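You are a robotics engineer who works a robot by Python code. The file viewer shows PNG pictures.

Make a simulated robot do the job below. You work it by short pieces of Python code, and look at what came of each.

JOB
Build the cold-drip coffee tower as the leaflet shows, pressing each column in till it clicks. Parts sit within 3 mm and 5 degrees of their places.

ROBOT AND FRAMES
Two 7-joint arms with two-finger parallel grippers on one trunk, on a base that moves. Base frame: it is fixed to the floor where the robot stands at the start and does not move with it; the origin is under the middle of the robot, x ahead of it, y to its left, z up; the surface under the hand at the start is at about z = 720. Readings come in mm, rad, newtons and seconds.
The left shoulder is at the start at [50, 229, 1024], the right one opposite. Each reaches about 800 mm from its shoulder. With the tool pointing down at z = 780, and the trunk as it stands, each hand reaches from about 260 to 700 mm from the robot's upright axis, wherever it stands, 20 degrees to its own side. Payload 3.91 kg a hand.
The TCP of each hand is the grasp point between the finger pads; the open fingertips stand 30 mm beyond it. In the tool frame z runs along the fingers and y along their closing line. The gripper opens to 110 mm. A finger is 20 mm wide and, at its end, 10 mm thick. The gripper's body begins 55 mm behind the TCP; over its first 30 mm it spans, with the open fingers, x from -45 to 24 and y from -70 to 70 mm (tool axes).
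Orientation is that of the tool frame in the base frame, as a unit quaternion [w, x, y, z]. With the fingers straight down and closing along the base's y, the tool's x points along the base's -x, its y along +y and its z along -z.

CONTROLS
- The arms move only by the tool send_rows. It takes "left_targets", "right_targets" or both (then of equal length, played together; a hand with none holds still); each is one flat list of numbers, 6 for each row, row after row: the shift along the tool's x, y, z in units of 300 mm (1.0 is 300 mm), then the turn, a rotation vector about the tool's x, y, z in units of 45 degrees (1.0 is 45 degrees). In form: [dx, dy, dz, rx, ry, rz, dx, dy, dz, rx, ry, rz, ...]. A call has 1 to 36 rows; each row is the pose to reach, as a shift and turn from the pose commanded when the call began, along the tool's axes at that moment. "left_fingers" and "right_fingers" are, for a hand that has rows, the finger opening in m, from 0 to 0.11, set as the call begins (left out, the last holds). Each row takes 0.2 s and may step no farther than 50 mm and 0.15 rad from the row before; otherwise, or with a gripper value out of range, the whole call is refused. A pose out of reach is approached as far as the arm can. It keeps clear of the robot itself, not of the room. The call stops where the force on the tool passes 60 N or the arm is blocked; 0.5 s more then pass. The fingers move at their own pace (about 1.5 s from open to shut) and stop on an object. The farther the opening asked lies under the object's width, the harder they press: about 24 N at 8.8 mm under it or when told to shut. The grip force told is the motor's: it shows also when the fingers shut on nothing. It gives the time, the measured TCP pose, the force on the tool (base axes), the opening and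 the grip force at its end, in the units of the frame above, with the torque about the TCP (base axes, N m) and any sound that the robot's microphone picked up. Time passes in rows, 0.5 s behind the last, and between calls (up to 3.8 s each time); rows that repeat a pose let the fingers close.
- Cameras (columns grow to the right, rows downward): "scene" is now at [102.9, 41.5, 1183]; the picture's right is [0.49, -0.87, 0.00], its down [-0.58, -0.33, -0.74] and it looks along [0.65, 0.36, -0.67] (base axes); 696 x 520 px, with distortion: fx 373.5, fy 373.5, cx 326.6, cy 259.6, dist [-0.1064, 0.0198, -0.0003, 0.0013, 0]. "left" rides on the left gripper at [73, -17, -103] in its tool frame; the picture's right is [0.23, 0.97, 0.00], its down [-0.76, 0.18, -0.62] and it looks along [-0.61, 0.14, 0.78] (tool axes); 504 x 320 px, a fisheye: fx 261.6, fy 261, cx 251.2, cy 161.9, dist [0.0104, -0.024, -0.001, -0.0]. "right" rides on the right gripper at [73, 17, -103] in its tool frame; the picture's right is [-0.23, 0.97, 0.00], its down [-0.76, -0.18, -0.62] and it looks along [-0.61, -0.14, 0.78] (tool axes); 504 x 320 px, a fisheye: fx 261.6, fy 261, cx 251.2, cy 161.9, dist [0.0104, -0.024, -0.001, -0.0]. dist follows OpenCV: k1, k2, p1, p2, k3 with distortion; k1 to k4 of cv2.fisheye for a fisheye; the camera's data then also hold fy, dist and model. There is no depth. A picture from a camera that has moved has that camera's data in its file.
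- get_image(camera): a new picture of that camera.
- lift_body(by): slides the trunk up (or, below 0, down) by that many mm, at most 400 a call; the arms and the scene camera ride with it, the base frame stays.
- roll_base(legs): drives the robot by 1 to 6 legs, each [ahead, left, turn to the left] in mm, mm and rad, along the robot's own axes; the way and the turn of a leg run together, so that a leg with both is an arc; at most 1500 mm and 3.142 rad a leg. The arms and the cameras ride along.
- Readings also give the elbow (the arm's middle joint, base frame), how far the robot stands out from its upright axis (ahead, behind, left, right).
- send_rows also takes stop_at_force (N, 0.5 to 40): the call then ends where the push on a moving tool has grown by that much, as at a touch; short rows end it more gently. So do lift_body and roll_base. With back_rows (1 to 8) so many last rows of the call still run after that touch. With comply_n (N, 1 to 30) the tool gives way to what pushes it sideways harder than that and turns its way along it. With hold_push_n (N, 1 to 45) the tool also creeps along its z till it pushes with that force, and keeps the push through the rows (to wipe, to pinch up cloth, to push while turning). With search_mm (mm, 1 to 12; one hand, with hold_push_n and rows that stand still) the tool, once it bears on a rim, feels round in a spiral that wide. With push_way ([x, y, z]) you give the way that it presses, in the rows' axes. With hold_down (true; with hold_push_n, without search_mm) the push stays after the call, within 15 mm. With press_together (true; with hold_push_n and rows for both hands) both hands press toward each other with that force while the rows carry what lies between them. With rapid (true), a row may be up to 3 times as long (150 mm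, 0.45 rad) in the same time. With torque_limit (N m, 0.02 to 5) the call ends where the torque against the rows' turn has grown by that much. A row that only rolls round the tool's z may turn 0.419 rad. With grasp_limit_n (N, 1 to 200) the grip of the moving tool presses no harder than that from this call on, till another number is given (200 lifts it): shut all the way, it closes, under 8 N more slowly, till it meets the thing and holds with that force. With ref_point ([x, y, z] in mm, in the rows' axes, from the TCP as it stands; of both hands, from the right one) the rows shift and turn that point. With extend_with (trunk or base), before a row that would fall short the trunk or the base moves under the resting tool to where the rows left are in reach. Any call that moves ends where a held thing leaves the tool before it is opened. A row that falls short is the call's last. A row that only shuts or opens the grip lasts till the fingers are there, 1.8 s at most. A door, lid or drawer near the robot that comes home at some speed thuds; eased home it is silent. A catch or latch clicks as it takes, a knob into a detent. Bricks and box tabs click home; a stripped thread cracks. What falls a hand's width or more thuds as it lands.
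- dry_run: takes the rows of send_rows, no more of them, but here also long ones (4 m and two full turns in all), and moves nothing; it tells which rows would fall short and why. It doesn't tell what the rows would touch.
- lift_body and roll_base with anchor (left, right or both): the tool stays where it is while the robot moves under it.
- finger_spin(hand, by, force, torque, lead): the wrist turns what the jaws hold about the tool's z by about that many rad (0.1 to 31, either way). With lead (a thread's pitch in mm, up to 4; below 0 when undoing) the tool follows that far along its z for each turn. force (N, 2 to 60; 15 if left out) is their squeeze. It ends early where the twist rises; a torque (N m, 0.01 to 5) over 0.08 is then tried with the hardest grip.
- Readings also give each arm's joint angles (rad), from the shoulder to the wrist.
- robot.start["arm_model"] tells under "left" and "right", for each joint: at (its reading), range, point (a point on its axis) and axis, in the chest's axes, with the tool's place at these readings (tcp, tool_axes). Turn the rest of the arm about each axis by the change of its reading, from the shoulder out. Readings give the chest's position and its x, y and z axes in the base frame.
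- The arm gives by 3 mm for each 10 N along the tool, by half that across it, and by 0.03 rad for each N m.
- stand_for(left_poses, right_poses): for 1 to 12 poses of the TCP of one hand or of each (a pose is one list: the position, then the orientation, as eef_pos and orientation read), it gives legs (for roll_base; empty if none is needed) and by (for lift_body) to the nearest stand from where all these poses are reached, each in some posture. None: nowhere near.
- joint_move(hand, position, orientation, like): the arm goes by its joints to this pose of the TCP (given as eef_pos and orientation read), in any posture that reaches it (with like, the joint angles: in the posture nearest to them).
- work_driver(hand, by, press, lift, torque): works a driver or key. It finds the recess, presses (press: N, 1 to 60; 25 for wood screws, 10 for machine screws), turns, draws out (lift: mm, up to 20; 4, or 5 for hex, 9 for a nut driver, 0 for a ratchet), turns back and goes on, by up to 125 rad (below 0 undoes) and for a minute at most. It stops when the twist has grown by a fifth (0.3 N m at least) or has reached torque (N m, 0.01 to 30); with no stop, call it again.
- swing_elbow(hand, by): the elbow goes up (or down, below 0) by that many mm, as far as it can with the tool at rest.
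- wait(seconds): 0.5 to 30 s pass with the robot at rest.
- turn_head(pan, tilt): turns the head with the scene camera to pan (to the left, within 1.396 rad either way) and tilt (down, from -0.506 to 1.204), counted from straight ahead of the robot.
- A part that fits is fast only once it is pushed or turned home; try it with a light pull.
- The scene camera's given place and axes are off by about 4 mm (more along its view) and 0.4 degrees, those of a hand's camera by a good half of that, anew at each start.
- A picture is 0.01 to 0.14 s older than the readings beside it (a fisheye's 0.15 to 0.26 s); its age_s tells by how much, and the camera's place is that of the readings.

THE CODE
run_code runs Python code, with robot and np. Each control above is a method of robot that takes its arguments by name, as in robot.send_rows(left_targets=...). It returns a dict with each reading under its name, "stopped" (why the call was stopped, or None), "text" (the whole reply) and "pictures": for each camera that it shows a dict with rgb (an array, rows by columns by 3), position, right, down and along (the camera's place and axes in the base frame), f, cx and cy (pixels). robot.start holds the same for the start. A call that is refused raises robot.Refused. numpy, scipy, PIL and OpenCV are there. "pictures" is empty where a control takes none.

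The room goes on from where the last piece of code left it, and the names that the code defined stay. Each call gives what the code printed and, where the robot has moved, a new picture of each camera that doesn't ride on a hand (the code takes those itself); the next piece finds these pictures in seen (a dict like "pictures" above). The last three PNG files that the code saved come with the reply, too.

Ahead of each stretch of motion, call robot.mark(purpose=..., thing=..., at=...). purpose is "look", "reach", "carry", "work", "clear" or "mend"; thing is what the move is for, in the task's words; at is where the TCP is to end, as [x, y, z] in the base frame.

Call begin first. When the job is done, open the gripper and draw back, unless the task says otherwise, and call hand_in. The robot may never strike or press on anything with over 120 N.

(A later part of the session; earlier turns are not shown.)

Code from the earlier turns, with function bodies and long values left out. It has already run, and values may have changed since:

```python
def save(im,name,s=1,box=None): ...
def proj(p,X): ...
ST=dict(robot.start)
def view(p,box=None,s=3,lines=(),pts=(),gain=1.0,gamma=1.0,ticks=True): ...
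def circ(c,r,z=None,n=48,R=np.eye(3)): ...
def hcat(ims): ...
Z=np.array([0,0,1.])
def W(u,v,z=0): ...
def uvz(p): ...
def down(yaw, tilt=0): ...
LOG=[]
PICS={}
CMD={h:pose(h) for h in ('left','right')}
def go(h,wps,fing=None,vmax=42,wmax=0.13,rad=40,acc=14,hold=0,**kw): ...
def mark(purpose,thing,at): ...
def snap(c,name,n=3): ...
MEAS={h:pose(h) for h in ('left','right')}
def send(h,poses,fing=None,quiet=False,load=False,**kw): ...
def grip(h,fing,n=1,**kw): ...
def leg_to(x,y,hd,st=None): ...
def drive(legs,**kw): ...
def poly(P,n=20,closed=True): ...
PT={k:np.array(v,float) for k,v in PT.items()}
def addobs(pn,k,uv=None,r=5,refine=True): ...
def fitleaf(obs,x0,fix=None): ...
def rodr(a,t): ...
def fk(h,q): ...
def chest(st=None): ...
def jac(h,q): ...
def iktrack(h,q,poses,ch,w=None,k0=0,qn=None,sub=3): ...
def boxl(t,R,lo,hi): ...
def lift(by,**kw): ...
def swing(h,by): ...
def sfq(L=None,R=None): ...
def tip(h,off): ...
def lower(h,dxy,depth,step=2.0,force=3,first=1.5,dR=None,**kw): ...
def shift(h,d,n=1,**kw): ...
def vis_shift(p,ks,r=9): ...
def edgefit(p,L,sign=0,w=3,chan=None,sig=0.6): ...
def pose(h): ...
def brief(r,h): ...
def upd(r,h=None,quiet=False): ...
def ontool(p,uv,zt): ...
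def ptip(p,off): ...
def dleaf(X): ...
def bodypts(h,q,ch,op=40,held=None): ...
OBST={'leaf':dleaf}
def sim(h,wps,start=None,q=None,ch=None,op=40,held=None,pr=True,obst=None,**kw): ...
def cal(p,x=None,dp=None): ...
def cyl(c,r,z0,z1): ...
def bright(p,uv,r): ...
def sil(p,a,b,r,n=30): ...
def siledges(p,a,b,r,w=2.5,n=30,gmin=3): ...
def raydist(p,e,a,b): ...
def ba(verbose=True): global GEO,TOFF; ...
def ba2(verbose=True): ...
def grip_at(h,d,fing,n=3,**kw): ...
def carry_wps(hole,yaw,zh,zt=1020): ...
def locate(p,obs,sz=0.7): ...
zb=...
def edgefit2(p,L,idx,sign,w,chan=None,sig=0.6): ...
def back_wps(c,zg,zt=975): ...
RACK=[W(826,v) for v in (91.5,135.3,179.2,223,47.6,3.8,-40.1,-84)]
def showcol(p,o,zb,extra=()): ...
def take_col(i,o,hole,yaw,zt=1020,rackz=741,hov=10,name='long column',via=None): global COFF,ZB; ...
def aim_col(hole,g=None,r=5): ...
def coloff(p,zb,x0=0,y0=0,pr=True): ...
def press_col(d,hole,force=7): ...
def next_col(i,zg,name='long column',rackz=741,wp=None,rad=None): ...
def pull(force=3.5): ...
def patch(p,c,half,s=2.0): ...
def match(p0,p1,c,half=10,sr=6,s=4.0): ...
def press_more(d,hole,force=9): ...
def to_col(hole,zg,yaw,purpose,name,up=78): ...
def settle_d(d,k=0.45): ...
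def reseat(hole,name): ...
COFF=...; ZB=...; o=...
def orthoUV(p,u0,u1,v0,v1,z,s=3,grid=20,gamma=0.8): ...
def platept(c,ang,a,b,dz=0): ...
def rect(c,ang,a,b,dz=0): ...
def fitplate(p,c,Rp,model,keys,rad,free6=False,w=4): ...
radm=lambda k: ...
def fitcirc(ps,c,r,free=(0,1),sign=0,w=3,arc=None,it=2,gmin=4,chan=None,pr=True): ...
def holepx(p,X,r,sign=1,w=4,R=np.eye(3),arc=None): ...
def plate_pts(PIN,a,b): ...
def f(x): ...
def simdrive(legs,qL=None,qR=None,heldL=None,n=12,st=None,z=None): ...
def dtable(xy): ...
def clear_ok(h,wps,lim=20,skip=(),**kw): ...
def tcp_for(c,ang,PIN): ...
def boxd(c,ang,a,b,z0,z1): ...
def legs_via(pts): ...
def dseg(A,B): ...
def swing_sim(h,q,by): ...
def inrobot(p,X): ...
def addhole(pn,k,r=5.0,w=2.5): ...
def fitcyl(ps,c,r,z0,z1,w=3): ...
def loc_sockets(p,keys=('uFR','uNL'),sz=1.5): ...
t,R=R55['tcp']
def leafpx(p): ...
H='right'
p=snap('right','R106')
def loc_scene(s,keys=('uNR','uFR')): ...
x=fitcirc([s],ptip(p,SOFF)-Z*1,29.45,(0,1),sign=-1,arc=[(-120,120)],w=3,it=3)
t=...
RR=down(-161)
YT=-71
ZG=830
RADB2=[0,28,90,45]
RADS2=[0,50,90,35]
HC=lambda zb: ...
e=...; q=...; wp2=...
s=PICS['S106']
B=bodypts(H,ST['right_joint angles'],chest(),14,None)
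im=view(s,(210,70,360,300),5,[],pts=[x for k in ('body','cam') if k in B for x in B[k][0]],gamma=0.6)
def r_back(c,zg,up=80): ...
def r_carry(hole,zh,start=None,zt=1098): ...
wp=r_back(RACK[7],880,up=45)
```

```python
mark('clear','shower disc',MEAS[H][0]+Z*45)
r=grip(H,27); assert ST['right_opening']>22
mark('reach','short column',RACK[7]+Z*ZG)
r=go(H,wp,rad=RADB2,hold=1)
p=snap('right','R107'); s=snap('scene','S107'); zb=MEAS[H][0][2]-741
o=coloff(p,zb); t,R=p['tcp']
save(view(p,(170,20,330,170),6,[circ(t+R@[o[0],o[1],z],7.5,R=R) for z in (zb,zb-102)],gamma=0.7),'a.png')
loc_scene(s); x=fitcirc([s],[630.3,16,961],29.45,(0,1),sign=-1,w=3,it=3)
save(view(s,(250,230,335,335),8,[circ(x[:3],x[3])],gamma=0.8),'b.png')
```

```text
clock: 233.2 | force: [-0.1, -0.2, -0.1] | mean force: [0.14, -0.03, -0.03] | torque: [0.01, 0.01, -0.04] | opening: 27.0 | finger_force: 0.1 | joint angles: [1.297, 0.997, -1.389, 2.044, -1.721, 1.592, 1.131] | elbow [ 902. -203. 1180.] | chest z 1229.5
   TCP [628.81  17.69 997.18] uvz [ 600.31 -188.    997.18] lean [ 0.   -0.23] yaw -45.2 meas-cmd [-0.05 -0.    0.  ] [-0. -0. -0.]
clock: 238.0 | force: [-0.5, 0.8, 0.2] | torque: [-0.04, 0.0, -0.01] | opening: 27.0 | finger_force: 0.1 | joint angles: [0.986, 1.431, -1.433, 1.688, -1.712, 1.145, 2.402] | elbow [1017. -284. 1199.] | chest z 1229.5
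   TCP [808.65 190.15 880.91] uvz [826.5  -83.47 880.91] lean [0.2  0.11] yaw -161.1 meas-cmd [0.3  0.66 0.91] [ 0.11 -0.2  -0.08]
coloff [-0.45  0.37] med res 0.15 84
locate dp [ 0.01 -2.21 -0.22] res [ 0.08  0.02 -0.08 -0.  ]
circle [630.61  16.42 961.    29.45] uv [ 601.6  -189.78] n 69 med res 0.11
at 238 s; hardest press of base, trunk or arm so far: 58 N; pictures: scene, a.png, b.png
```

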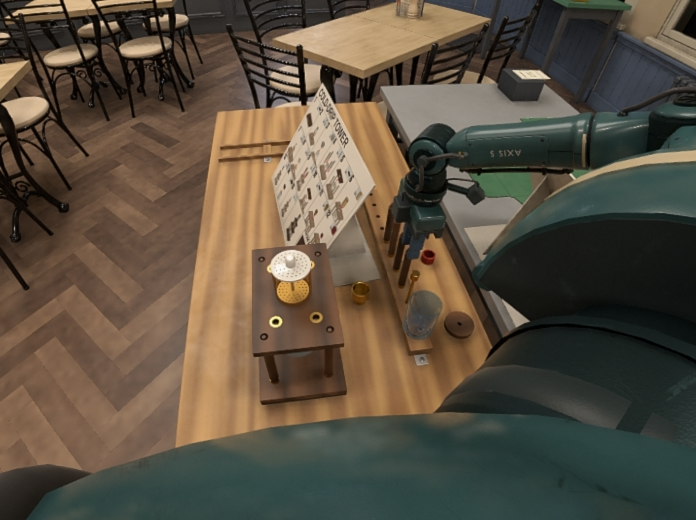

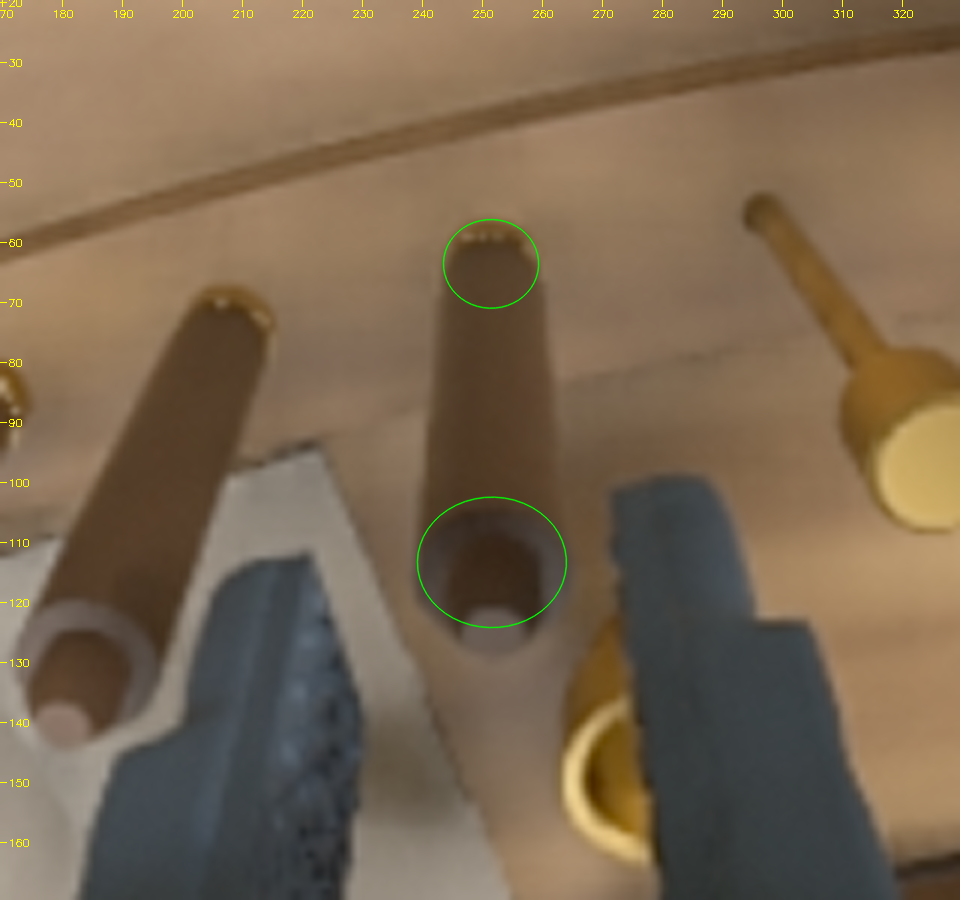

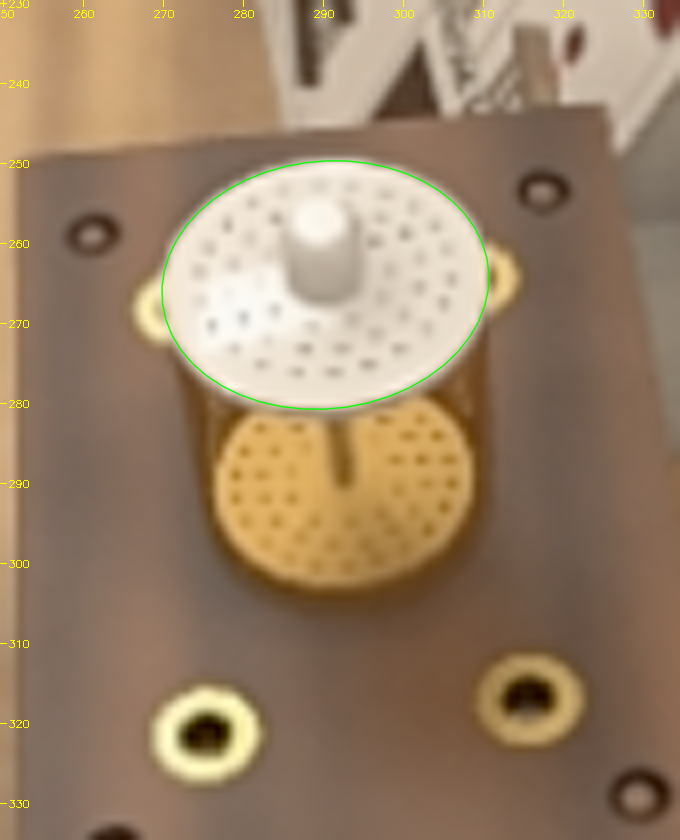

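```python
def r_take(i,o,hole,hov=9):
    global COFF,ZB
    OBST.pop('rack%d'%i,None)
    grip_at(H,MEAS[H][1]@[o[0],o[1],0],0)
    g=snap('right','Rg'); ZB=MEAS[H][0][2]-741; COFF=coloff(g,ZB); print('ZB',ZB)
    assert 12<ST['right_opening']<17
    wp=r_carry(hole,hole[2]+ZB+16.5+hov)
    assert clear_ok(H,wp,5,skip=('held-table','held-tower1'),op=15,held=HC(ZB),rad=RADS2)
    mark('carry','short column',np.r_[hole[:2],hole[2]+ZB])
    r=go(H,wp,rad=RADS2,hold=1); assert not r['stopped']
    return g
def r_aim(hole,g=None,pin=16.5):
    p=snap('right','Rh'); s=snap('scene','Sh'); t,R=p['tcp']
    h1=fitcirc([p],hole,9.6,(0,1),sign=-1,arc=(-125,125),w=4.5,it=3)
    hx=fitcirc([p],h1[:3],5,(0,1),sign=1,arc=(-100,100),w=2,it=3)
    d=(hx[:3]+h1[:3])/2-ptip(p,[COFF[0],COFF[1],ZB+pin]); print('hole seen - known',h1[:3]-hole,'delta',d)
    ls=[circ(t+R@[COFF[0],COFF[1],ZB],7.5,R=R),(circ(hx[:3],5),2),(circ(h1[:3],9.6),2),(circ(t+R@[COFF[0],COFF[1],ZB+pin],3,R=R),1)]; uv=proj(s,hole)
    ims=[view(p,(225,45,275,125),8,ls,gamma=0.7),view(s,(uv[0]-25,uv[1]-45,uv[0]+25,uv[1]+15),10,ls,gamma=0.7)]
    if g is not None:
        t,R=g['tcp']; ims=[view(g,(225,45,275,125),8,[circ(t+R@[COFF[0],COFF[1],ZB],7.5,R=R)],gamma=0.7)]+ims
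    save(hcat(ims),'a.png'); return d
pc,Rc=CMD[H]; dd=Rc@[o[0],o[1],0]
r=go(H,[np.r_[pc[:2]+dd[:2],ZG]],vmax=20,acc=8,hold=1); assert not r['stopped']
p=snap('right','Rr'); o=coloff(p,MEAS[H][0][2]-741); assert np.abs(o).max()<3
g=r_take(7,o,PT['uNL']-[1.5,0.3,0])
d=r_aim(PT['uNL'],g)
```

```text
clock: 239.3 | force: [-0.8, -0.1, 1.2] | torque: [0.01, -0.03, 0.0] | opening: 27.0 | finger_force: 0.1 | joint angles: [1.023, 1.354, -1.606, 1.593, -1.721, 1.005, 2.405] | elbow [ 994. -266. 1186.] | chest z 1228.0
   TCP [808.72 188.61 830.5 ] uvz [826.07 -84.96 830.5 ] lean [0.22 0.12] yaw -160.9 meas-cmd [ 0.53 -0.72  0.5 ] [ 0.06 -0.12  0.12]
coloff [1.17 0.3 ] med res 0.14 84
clock: 240.0 | force: [-0.4, 1.0, 0.2] | mean force: [-0.41, -0.46, -0.62] | torque: [0.01, 0.01, 0.0] | opening: 15.1 | finger_force: 24.5 | joint angles: [1.023, 1.358, -1.606, 1.593, -1.719, 1.004, 2.402] | elbow [ 994. -266. 1186.] | chest z 1228.0
   TCP [809.1  188.09 830.31] uvz [826.26 -85.57 830.31] lean [0.2  0.07] yaw -161.0 meas-cmd [-0.47 -1.1   0.15] [-0.   -0.06 -0.03]
coloff [ 0.01 -0.73] med res 0.15 85
ZB 89.31486521152146
dry 20 every row is in reach
   clearance [('fing-rack6', (12, 0)), ('fing-needle', (16, 0)), ('held-chamber', (25, 17)), ('body-leaf', (26, 3))] joint margin [1.48 1.   0.97 0.49 1.14 0.2  0.6 ]
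clock: 244.5 | force: [0.1, -0.7, -0.4] | torque: [0.03, 0.01, -0.04] | opening: 15.1 | finger_force: 23.9 | joint angles: [1.312, 0.876, -1.33, 1.805, -1.723, 1.651, 1.45] | elbow [ 866. -191. 1182.] | chest z 1229.3
   TCP [ 584.95   56.68 1010.34] uvz [ 571.53 -136.85 1010.34] lean [-0.   0.1] yaw -70.8 meas-cmd [ 2.07  0.65 -0.26] [0.1  0.   0.24]
circle [582.63  56.13 895.78   9.6 ] uv [ 569.16 -136.61] n 48 med res 0.1
circle [582.64  56.63 895.78   5.  ] uv [ 569.34 -136.14] n 40 med res 0.19
hole seen - known [-1.75 -0.19  0.  ] delta [-1.77  0.18 -7.68]
at 244 s; hardest press of base, trunk or arm so far: 58 N; pictures: scene, a.png
```

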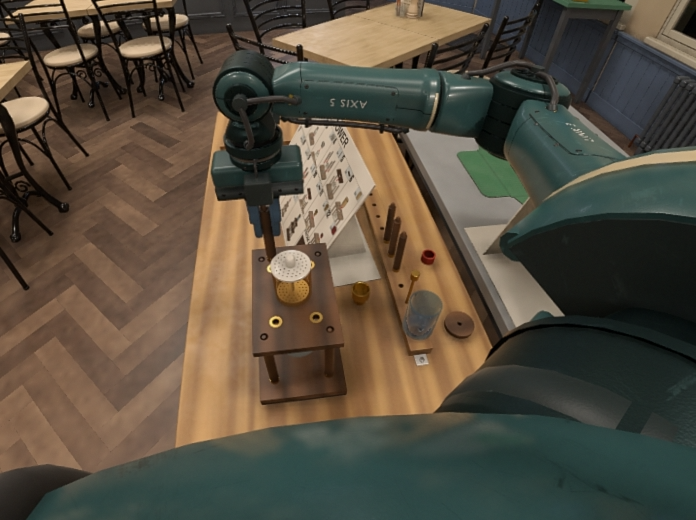

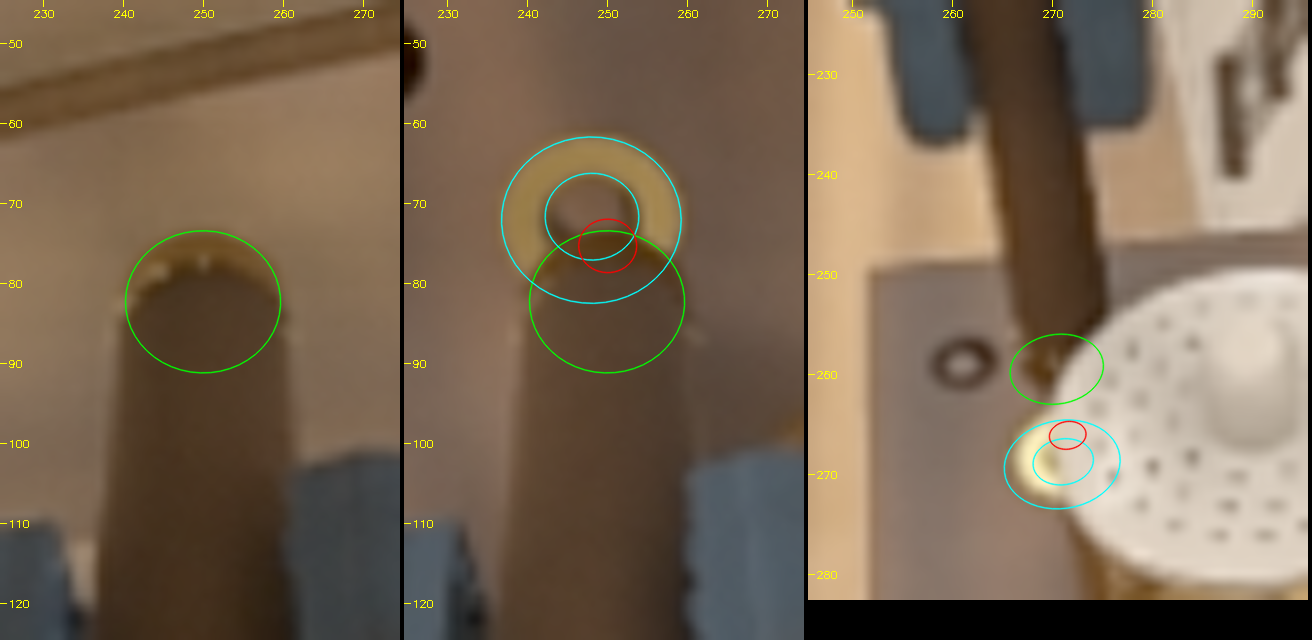

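```python
def r_settle(d,k=0.45):
    e=(MEAS[H][0]-LOG[-1]['cmd'][1][0])[:2]; d=np.array(d,float); d[:2]+=k*e*(1 if d[:2]@e<0 else 0); print('corrected delta',d); return d
def r_close(d,dz=5.5):
    p,R=CMD[H]; return send(H,[(p+np.r_[d[:2],-dz*0.45],R),(p+np.r_[d[:2],-dz],R),(p+np.r_[d[:2],-dz],R)])
def r_press(d,hole,force=9):
    p,R=CMD[H]; h=tip(H,[0,0,ZB])[2]-hole[2]; d=np.asarray(d)[:2]
    r=send(H,[(p+np.r_[d,-z],R) for z in np.arange(1.5,h+8,2.5)],stop_at_force=force)
    h=tip(H,[0,0,ZB])[2]-hole[2]; print('shoulder over plate',h)
    return ('snap' in r['text'] or 'click' in r['text']) and h<2.5
r_close(r_settle(d)); d=r_aim(PT['uNL'])
```

```text
corrected delta [-0.84  0.47 -7.68]
clock: 245.1 | force: [-0.2, 0.3, -0.6] | torque: [0.02, 0.02, 0.03] | opening: 15.1 | finger_force: 24.2 | joint angles: [1.306, 0.871, -1.333, 1.796, -1.731, 1.641, 1.447] | elbow [ 861. -194. 1175.] | chest z 1229.3
   TCP [ 582.69   56.38 1005.45] uvz [ 569.3  -136.4  1005.45] lean [0.2  0.11] yaw -70.8 meas-cmd [ 0.13 -0.28  0.41] [ 0.08 -0.21  0.11]
circle [582.19  55.09 895.78   9.6 ] uv [ 568.4  -137.46] n 45 med res 0.09
circle [582.03  55.97 895.78   5.  ] uv [ 568.54 -136.58] n 40 med res 0.1
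hole seen - known [-2.19 -1.24  0.  ] delta [-0.36 -0.8  -3.79]
at 245 s; hardest press of base, trunk or arm so far: 58 N; pictures: scene, a.png
```

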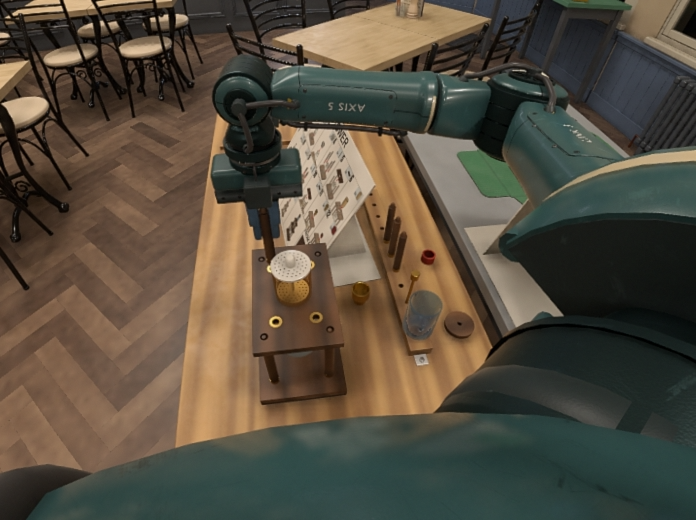

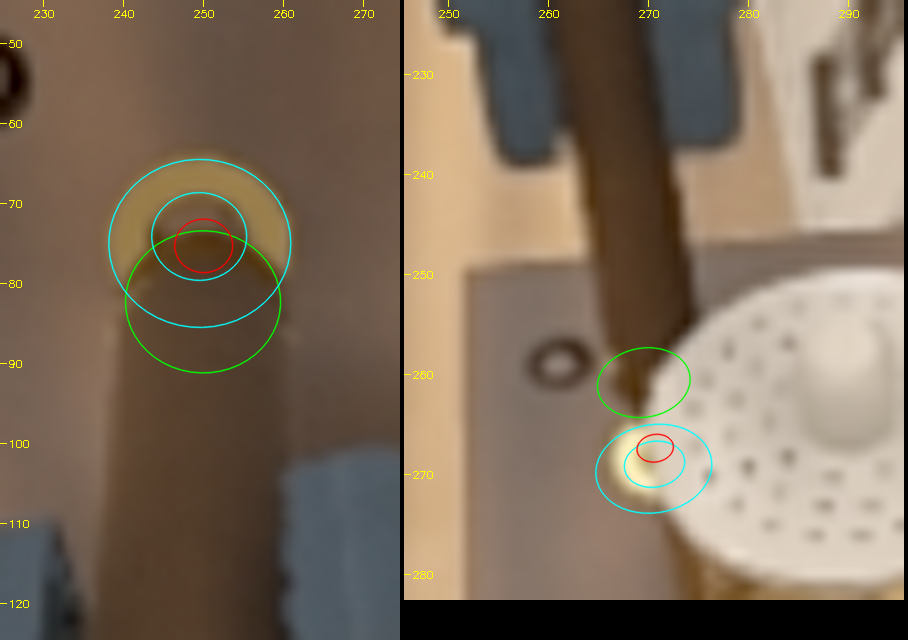

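```python
hole=PT['uNL']
mark('work','short column',np.r_[hole[:2],hole[2]+ZB])
ok=r_press([-0.35,-0.9],hole); print(ok)
p=snap('right','R108'); s=snap('scene','S108')
save(hcat([view(p,(200,30,300,130),8,[],gamma=0.7),view(s,(245,215,345,335),7,[],gamma=0.7)]),'a.png')
```

```text
clock: 248.0 | force: [1.8, -0.4, 0.4] | torque: [0.06, 0.03, 0.03] | opening: 15.1 | finger_force: 24.2 | joint angles: [1.269, 0.864, -1.349, 1.787, -1.765, 1.604, 1.443] | heard: snap | stopped in row 11 (right hand): the force on the tool changed by as much as was asked; the commanded pose now lies on the row's line, as far along as the tool got | elbow [ 865. -192. 1172.] | chest z 1229.3
   TCP [581.66  55.99 985.38] uvz [ 568.2  -136.43  985.38] lean [0.02 0.19] yaw -71.0 meas-cmd [-0.57  0.29  6.77] [ 0.14  0.02 -0.08]
shoulder over plate 0.2856398802283593
True
at 248 s; hardest press of base, trunk or arm so far: 58 N; pictures: scene, a.png
```

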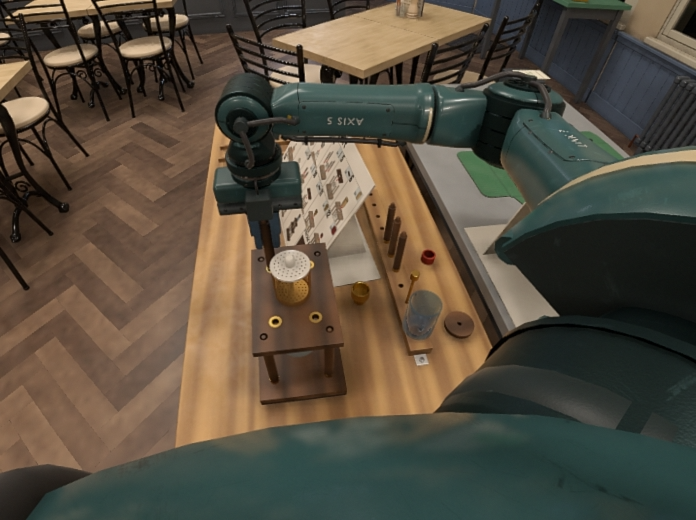

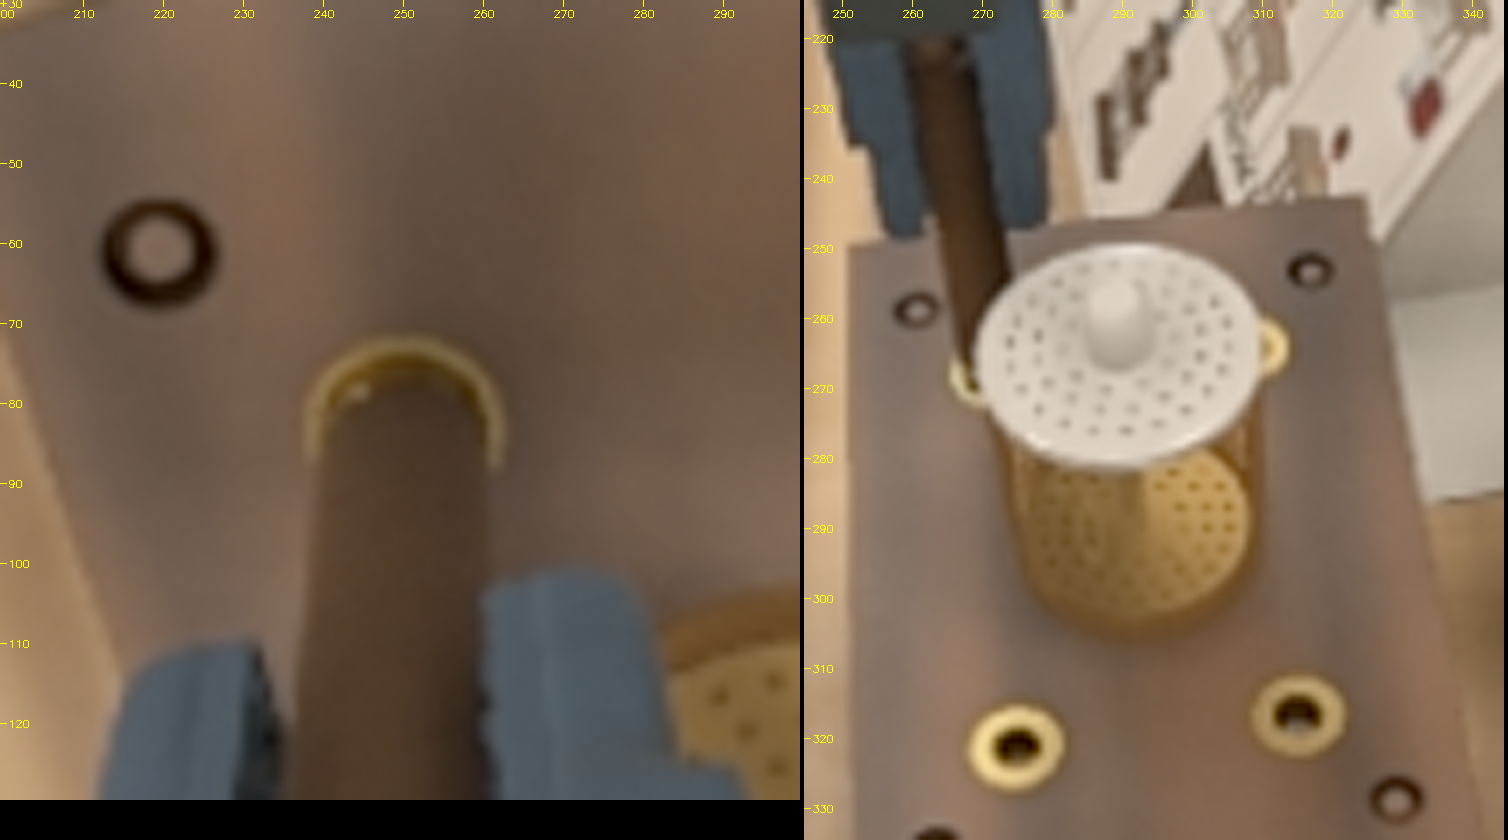

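```python
def r_pull(force=3.5,zs=(0.9,1.5,2.0,2.5,3.0,3.5,4.0),dxy=(0,0)):
    p,R=CMD[H]; z0=MEAS[H][0][2]
    r=send(H,[(p+np.r_[dxy,z],R) for z in zs],stop_at_force=force); dz=MEAS[H][0][2]-z0
    ok=bool(r['stopped']) and 'pop' not in r['text'] and dz<2.5; print('   rose',dz,'holds' if ok else 'NOT STOPPED/FREED'); return ok
ok=r_pull(dxy=(0.3,0))
p2=snap('right','R109'); s2=snap('scene','S109')
save(hcat([view(p2,(200,30,300,130),8,[],gamma=0.7),view(s2,(245,215,345,335),7,[],gamma=0.7)]),'a.png')
```

```text
clock: 249.5 | force: [1.5, -0.9, -0.3] | torque: [0.06, 0.03, 0.0] | opening: 15.1 | finger_force: 23.7 | joint angles: [1.269, 0.866, -1.349, 1.789, -1.765, 1.602, 1.445] | stopped in row 5 (right hand): the force on the tool changed by as much as was asked; the commanded pose now lies on the row's line, as far along as the tool got | elbow [ 865. -192. 1172.] | chest z 1229.4
   TCP [581.63  55.75 985.35] uvz [ 568.09 -136.65  985.35] lean [-0.04  0.14] yaw -71.1 meas-cmd [-0.34 -0.24 -4.03] [-0.04  0.06 -0.06]
   rose -0.026685354019946317 holds
at 249 s; hardest press of base, trunk or arm so far: 58 N; pictures: scene, a.png
```

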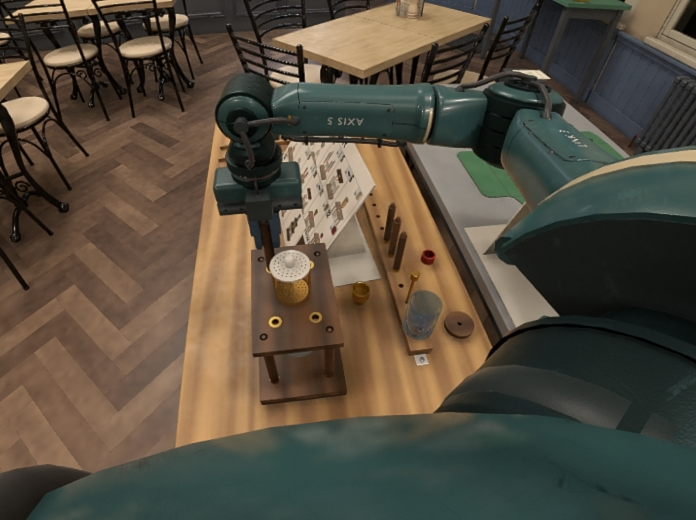

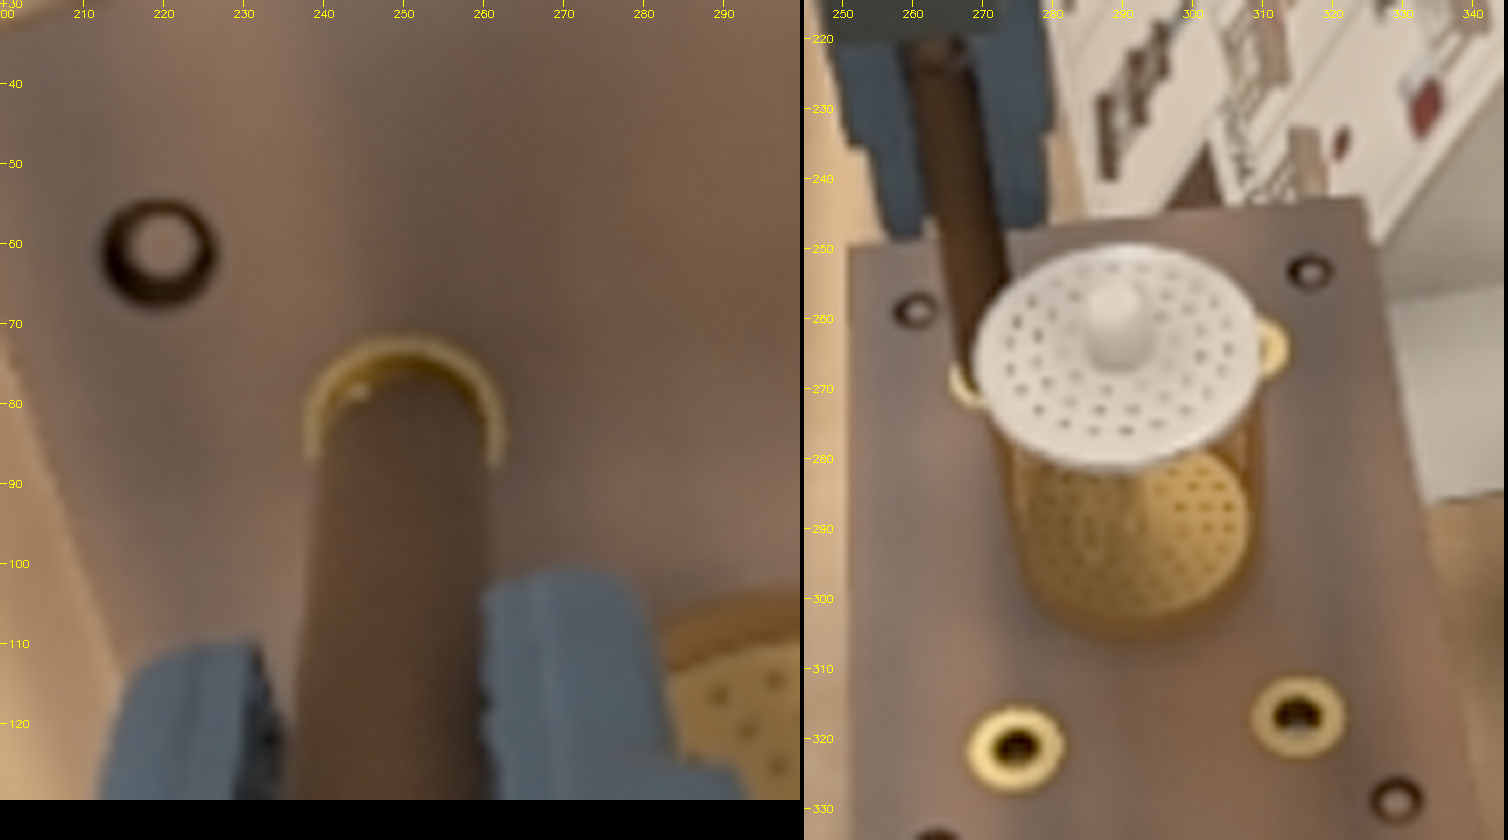

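```python
q=PICS['R107']
x7=fitcirc([q],RACK[7]+Z*845,7.5,(0,1),sign=0,w=3); x6=fitcirc([q],RACK[6]+Z*845,7.5,(0,1),sign=0,w=3)
assert np.abs(x6[:2]-RACK[6][:2]).max()<2.5
def r_next(i,key):
    wp=r_back(RACK[i],ZG)
    assert clear_ok(H,wp,8,skip=('rack%d'%i,'fing-rack%d'%(i-1)),op=27,rad=RADB2)
    mark('clear','short column',MEAS[H][0]+Z*80)
    grip(H,27); assert ST['right_opening']>22
    mark('reach','short column',RACK[i]+Z*ZG)
    r=go(H,wp,rad=RADB2,hold=1); assert not r['stopped']
    OBST[key]=cyl(PT[key],7.5,896,1012)
    p=snap('right','Rr'); zb=MEAS[H][0][2]-741; o=coloff(p,zb); s=snap('scene','Sr')
    save(hcat([showcol(p,o,zb),view(s,(240,205,345,345),5,[],gamma=0.7)]),'b.png')
    assert np.abs(o).max()<3.5
    return o
o=r_next(6,'uNL')
```

```text
circle [807.52 190.23 845.     7.5 ] uv [825.46 -83.04] n 54 med res 0.25
circle [793.43 231.66 845.     7.5 ] uv [825.63 -39.28] n 65 med res 0.52
dry 20 every row is in reach
   clearance [('fing-chamber', (16, 0)), ('body-leaf', (26, 15)), ('body-rack5', (27, 19)), ('wrist-leaf', (28, 19))] joint margin [1.55 0.97 1.1  0.44 1.11 0.23 0.69]
clock: 250.0 | force: [0.5, 0.4, -0.9] | mean force: [0.5, 0.09, -0.09] | torque: [-0.03, 0.01, -0.01] | opening: 27.0 | finger_force: 0.1 | joint angles: [1.269, 0.866, -1.349, 1.789, -1.765, 1.602, 1.445] | elbow [ 865. -192. 1172.] | chest z 1229.3
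   TCP [581.89  55.93 985.85] uvz [ 568.4  -136.56  985.85] lean [-0.14  0.22] yaw -70.8 meas-cmd [0.27 0.19 0.49] [0.08 0.1  0.24]
clock: 254.4 | force: [-0.5, -0.3, 0.1] | torque: [-0.03, 0.01, -0.02] | opening: 27.0 | finger_force: 0.1 | joint angles: [0.965, 1.262, -1.47, 1.388, -1.665, 1.068, 2.255] | elbow [ 977. -257. 1168.] | chest z 1228.8
   TCP [795.28 229.9  830.7 ] uvz [826.8  -41.54 830.7 ] lean [-0.12 -0.27] yaw -160.8 meas-cmd [ 1.23 -1.1   0.7 ] [-0.27  0.12  0.24]
coloff [-0.36 -0.77] med res 0.12 85
at 254 s; hardest press of base, trunk or arm so far: 58 N; pictures: scene, b.png
```

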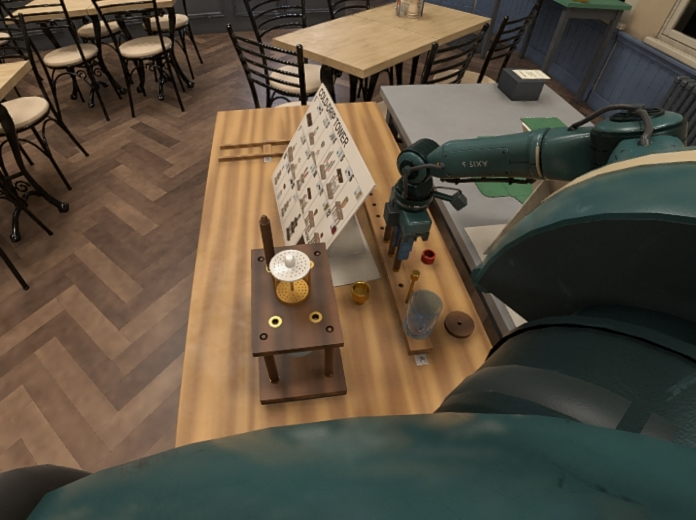

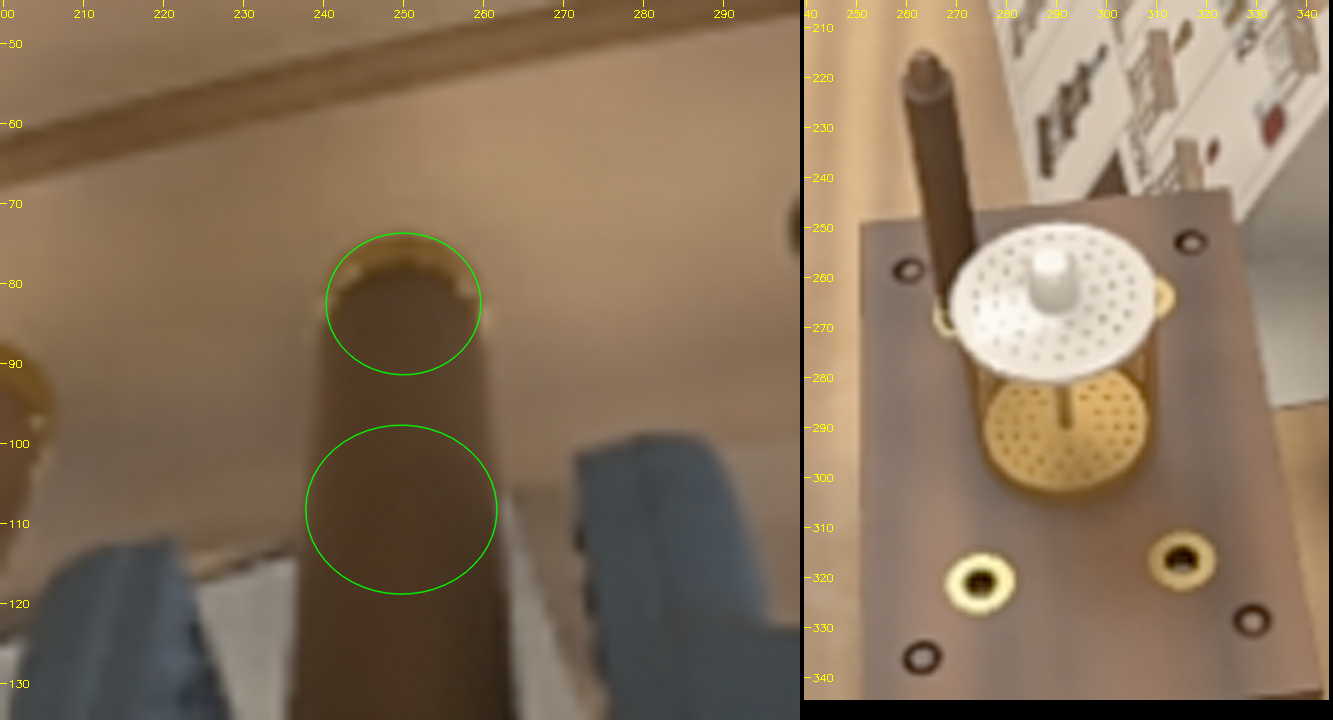

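```python
YC=np.array([0,-0.7]); TOFF=np.array([-2.2,-0.7,0])
hole=PT['uNR']; g=r_take(6,o-YC,hole+TOFF,hov=8); d=r_aim(hole+TOFF,g)
```

```text
clock: 255.6 | force: [-0.7, -0.1, -0.1] | mean force: [0.18, -0.38, 0.3] | torque: [0.02, -0.01, -0.03] | opening: 15.3 | finger_force: 23.7 | joint angles: [0.967, 1.26, -1.47, 1.386, -1.667, 1.07, 2.257] | elbow [ 977. -257. 1168.] | chest z 1228.8
   TCP [793.66 230.64 829.68] uvz [825.51 -40.32 829.68] lean [-0.04 -0.1 ] yaw -160.7 meas-cmd [-0.65  0.24 -0.67] [ 0.03 -0.02  0.14]
coloff [-0.33 -0.54] med res 0.17 85
ZB 88.68145070753098
dry 20 every row is in reach
   clearance [('fing-rack5', (12, 0)), ('held-chamber', (23, 17)), ('fing-chamber', (24, 19)), ('body-leaf', (26, 2))] joint margin [1.52 1.03 1.1  0.34 1.14 0.18 0.71]
clock: 259.9 | force: [0.7, -0.2, -1.0] | torque: [0.02, 0.04, 0.0] | opening: 15.3 | finger_force: 23.9 | joint angles: [1.278, 0.871, -1.344, 2.147, -1.73, 1.677, 1.796] | elbow [ 866. -193. 1172.] | chest z 1229.2
   TCP [ 618.06  -41.69 1009.  ] uvz [ 570.81 -240.64 1009.  ] lean [0.24 0.26] yaw -70.9 meas-cmd [1.28 0.85 0.22] [ 0.26 -0.24  0.06]
circle [616.15 -42.31 895.6    9.6 ] uv [ 568.81 -240.6 ] n 48 med res 0.2
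circle [616.07 -41.7  895.6    5.  ] uv [ 568.93 -240.  ] n 40 med res 0.1
hole seen - known [-0.62  0.23  0.  ] delta [-1.14  0.48 -8.12]
at 260 s; hardest press of base, trunk or arm so far: 58 N; pictures: scene, a.png
```

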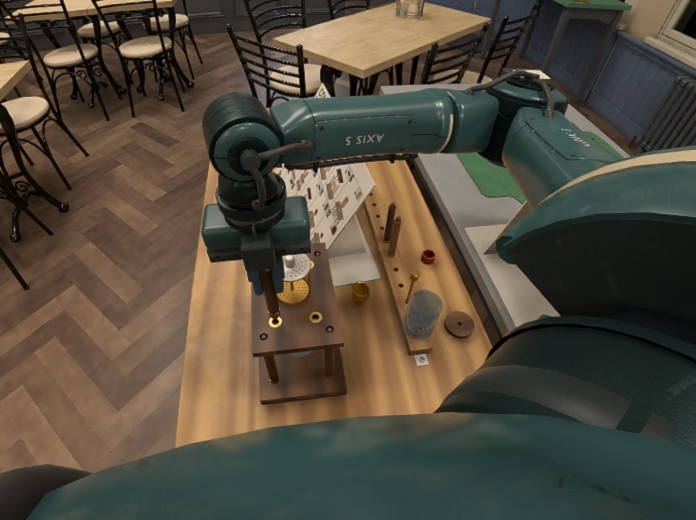

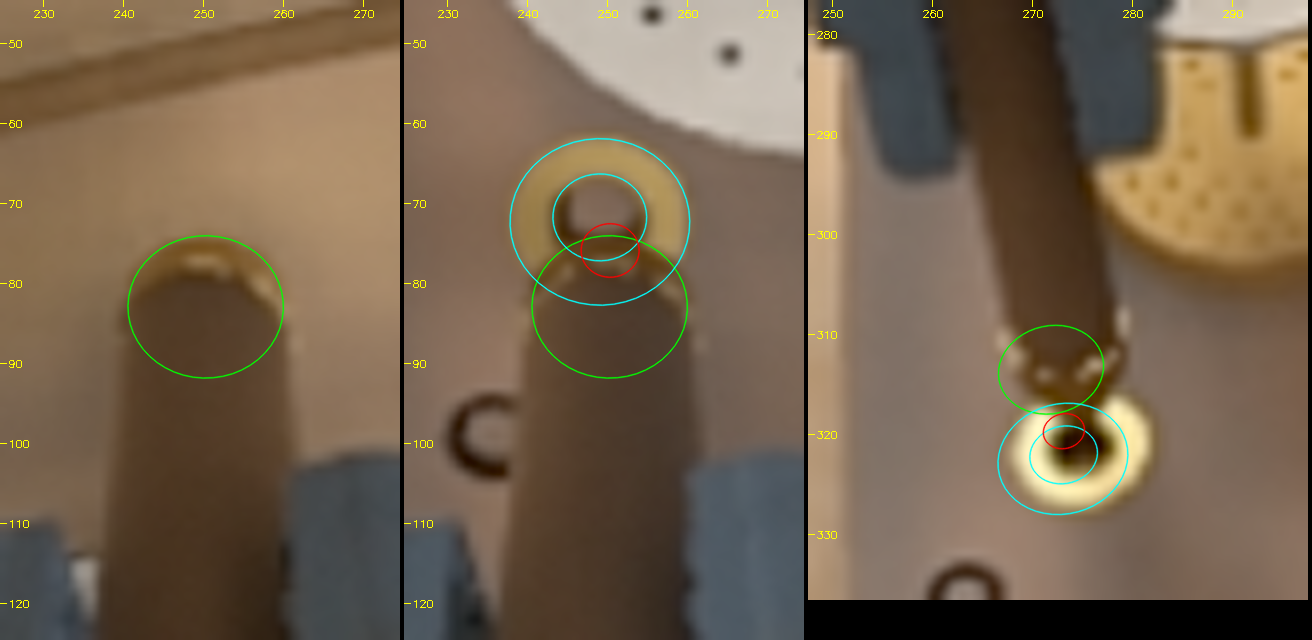

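```python
mark('work','short column',np.r_[hole[:2],hole[2]+ZB])
ok=r_press([-0.45,0.2],hole); print(ok)
if ok: ok=r_pull()
p2=snap('right','R109'); s2=snap('scene','S109')
save(hcat([view(p2,(200,30,300,130),8,[],gamma=0.7),view(s2,(245,215,345,345),6,[],gamma=0.7)]),'a.png')
```

```text
clock: 263.0 | force: [1.1, 1.0, 1.8] | torque: [-0.04, 0.06, 0.0] | opening: 15.3 | finger_force: 24.2 | joint angles: [1.23, 0.869, -1.37, 2.133, -1.791, 1.635, 1.784] | heard: snap | stopped in row 13 (right hand): the force on the tool changed by as much as was asked; the commanded pose now lies on the row's line, as far along as the tool got | elbow [ 866. -196. 1160.] | chest z 1229.1
   TCP [616.77 -42.21 985.07] uvz [ 569.42 -240.71  985.07] lean [-0.04  0.19] yaw -71.1 meas-cmd [ 0.02 -0.15  7.72] [ 0.11  0.12 -0.1 ]
shoulder over plate 0.7940250058136371
True
clock: 264.4 | force: [0.3, -0.3, -0.5] | torque: [-0.01, 0.0, 0.01] | opening: 15.3 | finger_force: 24.1 | joint angles: [1.229, 0.869, -1.37, 2.133, -1.791, 1.634, 1.784] | stopped in row 5 (right hand): the force on the tool changed by as much as was asked; the commanded pose now lies on the row's line, as far along as the tool got | elbow [ 866. -196. 1160.] | chest z 1229.2
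   TCP [616.65 -42.19 985.09] uvz [ 569.32 -240.65  985.09] lean [-0.05  0.17] yaw -71.1 meas-cmd [-0.11  0.02 -3.98] [-0.03  0.01 -0.  ]
   rose 0.018192463996456354 holds
at 264 s; hardest press of base, trunk or arm so far: 58 N; pictures: scene, a.png
```

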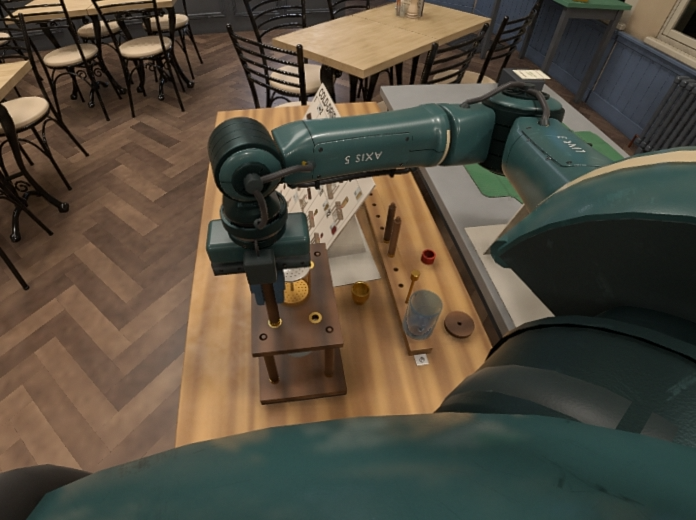

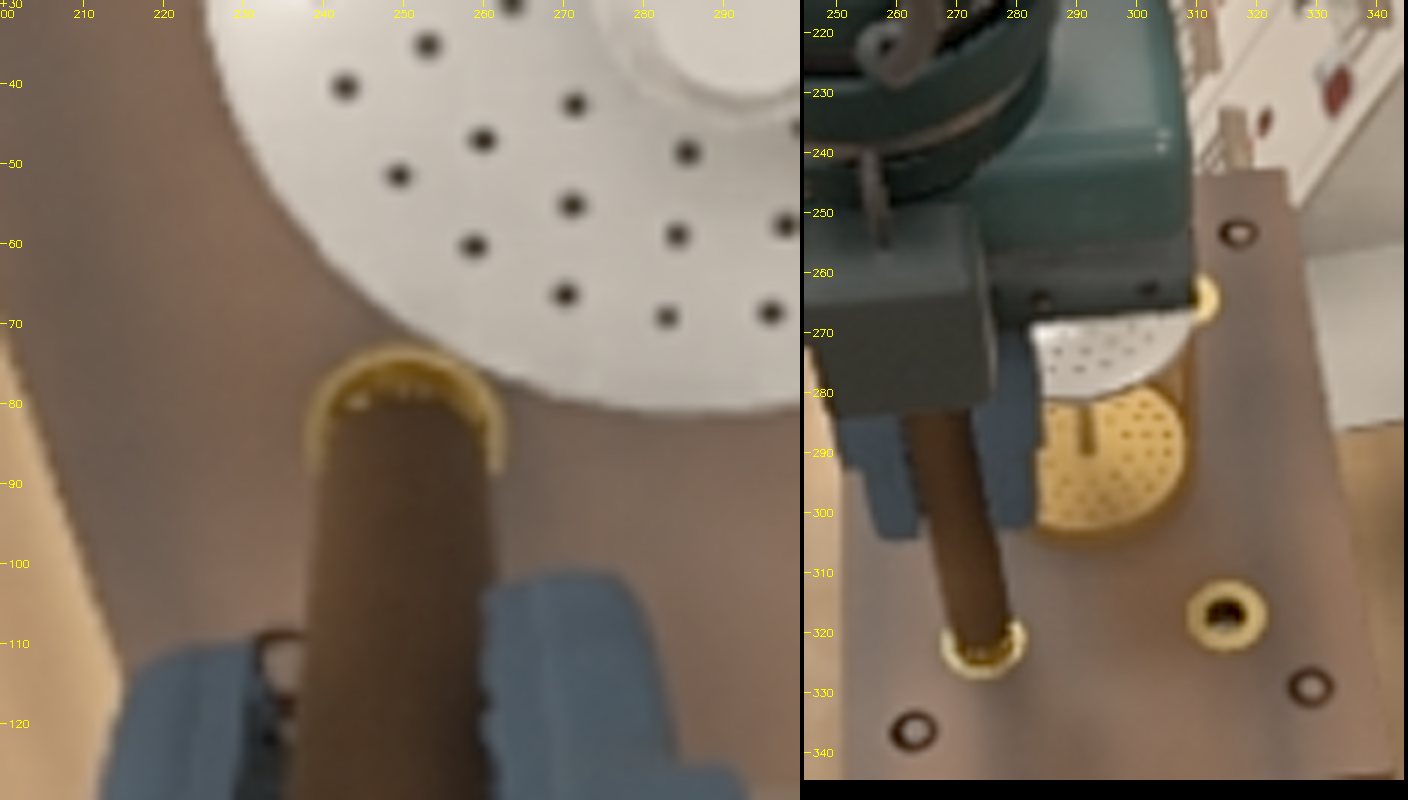

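```python
o=r_next(5,'uNR')
hole=PT['uFL']; g=r_take(5,o-YC,hole+TOFF,hov=8); d=r_aim(hole+TOFF,g)
```

```text
dry 20 every row is in reach
   clearance [('fing-chamber', (13, 0)), ('body-leaf', (25, 15)), ('body-rack4', (27, 19)), ('wrist-leaf', (30, 19))] joint margin [1.58 0.98 1.18 0.3  1.09 0.21 0.8 ]
clock: 264.9 | force: [-0.3, -0.3, -0.6] | mean force: [0.04, 0.17, -0.44] | torque: [0.02, 0.02, 0.0] | opening: 26.9 | finger_force: 0.1 | joint angles: [1.229, 0.869, -1.37, 2.133, -1.791, 1.634, 1.784] | elbow [ 866. -196. 1160.] | chest z 1229.2
   TCP [616.54 -42.13 985.19] uvz [ 569.23 -240.56  985.19] lean [-0.06  0.17] yaw -71.1 meas-cmd [-0.11  0.05  0.1 ] [0.   0.02 0.  ]
clock: 269.3 | force: [0.4, -0.6, -0.8] | torque: [0.0, 0.0, 0.02] | opening: 26.9 | finger_force: 0.0 | joint angles: [0.956, 1.133, -1.372, 1.133, -1.648, 1.136, 2.11] | elbow [ 949. -236. 1147.] | chest z 1230.0
   TCP [779.61 272.49 830.01] uvz [825.85   3.82 830.01] lean [-0.01 -0.08] yaw -161.0 meas-cmd [-0.15 -0.03  0.01] [-0.08  0.01 -0.01]
coloff [-0.    0.04] med res 0.13 85
clock: 270.5 | force: [-0.4, 0.5, -0.3] | mean force: [0.49, -0.38, -0.21] | torque: [-0.02, 0.0, 0.01] | opening: 15.1 | finger_force: 23.9 | joint angles: [0.956, 1.136, -1.372, 1.138, -1.649, 1.136, 2.114] | elbow [ 949. -236. 1147.] | chest z 1230.0
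   TCP [780.23 271.5  829.95] uvz [826.11   2.69 829.95] lean [-0.05 -0.21] yaw -161.0 meas-cmd [ 0.31 -0.3  -0.06] [-0.17  0.04  0.04]
coloff [-0.31 -0.74] med res 0.19 85
ZB 88.94638381260086
dry 20 every row is in reach
   clearance [('fing-rack4', (12, 0)), ('held-chamber', (23, 17)), ('body-leaf', (25, 3)), ('fing-uNL', (25, 17))] joint margin [1.56 1.05 1.19 0.5  1.15 0.19 0.82]
clock: 274.9 | force: [-1.1, 0.1, 0.0] | torque: [-0.02, 0.04, -0.02] | opening: 15.1 | finger_force: 24.3 | joint angles: [1.241, 1.054, -1.264, 1.913, -1.712, 1.642, 1.382] | elbow [ 917. -213. 1179.] | chest z 1229.8
   TCP [ 638.85   75.36 1008.42] uvz [ 628.57 -136.74 1008.42] lean [ 0.08 -0.17] yaw -71.2 meas-cmd [ 0.08 -0.28 -1.  ] [-0.17 -0.08 -0.19]
circle [637.18  75.89 895.96   9.6 ] uv [ 627.17 -135.69] n 39 med res 0.19
circle [636.35  76.83 895.96   5.  ] uv [ 626.69 -134.53] n 7 med res 0.13
hole seen - known [-1.59  0.25  0.  ] delta [-0.68  2.   -6.82]
at 275 s; hardest press of base, trunk or arm so far: 58 N; pictures: scene, b.png, a.png
```

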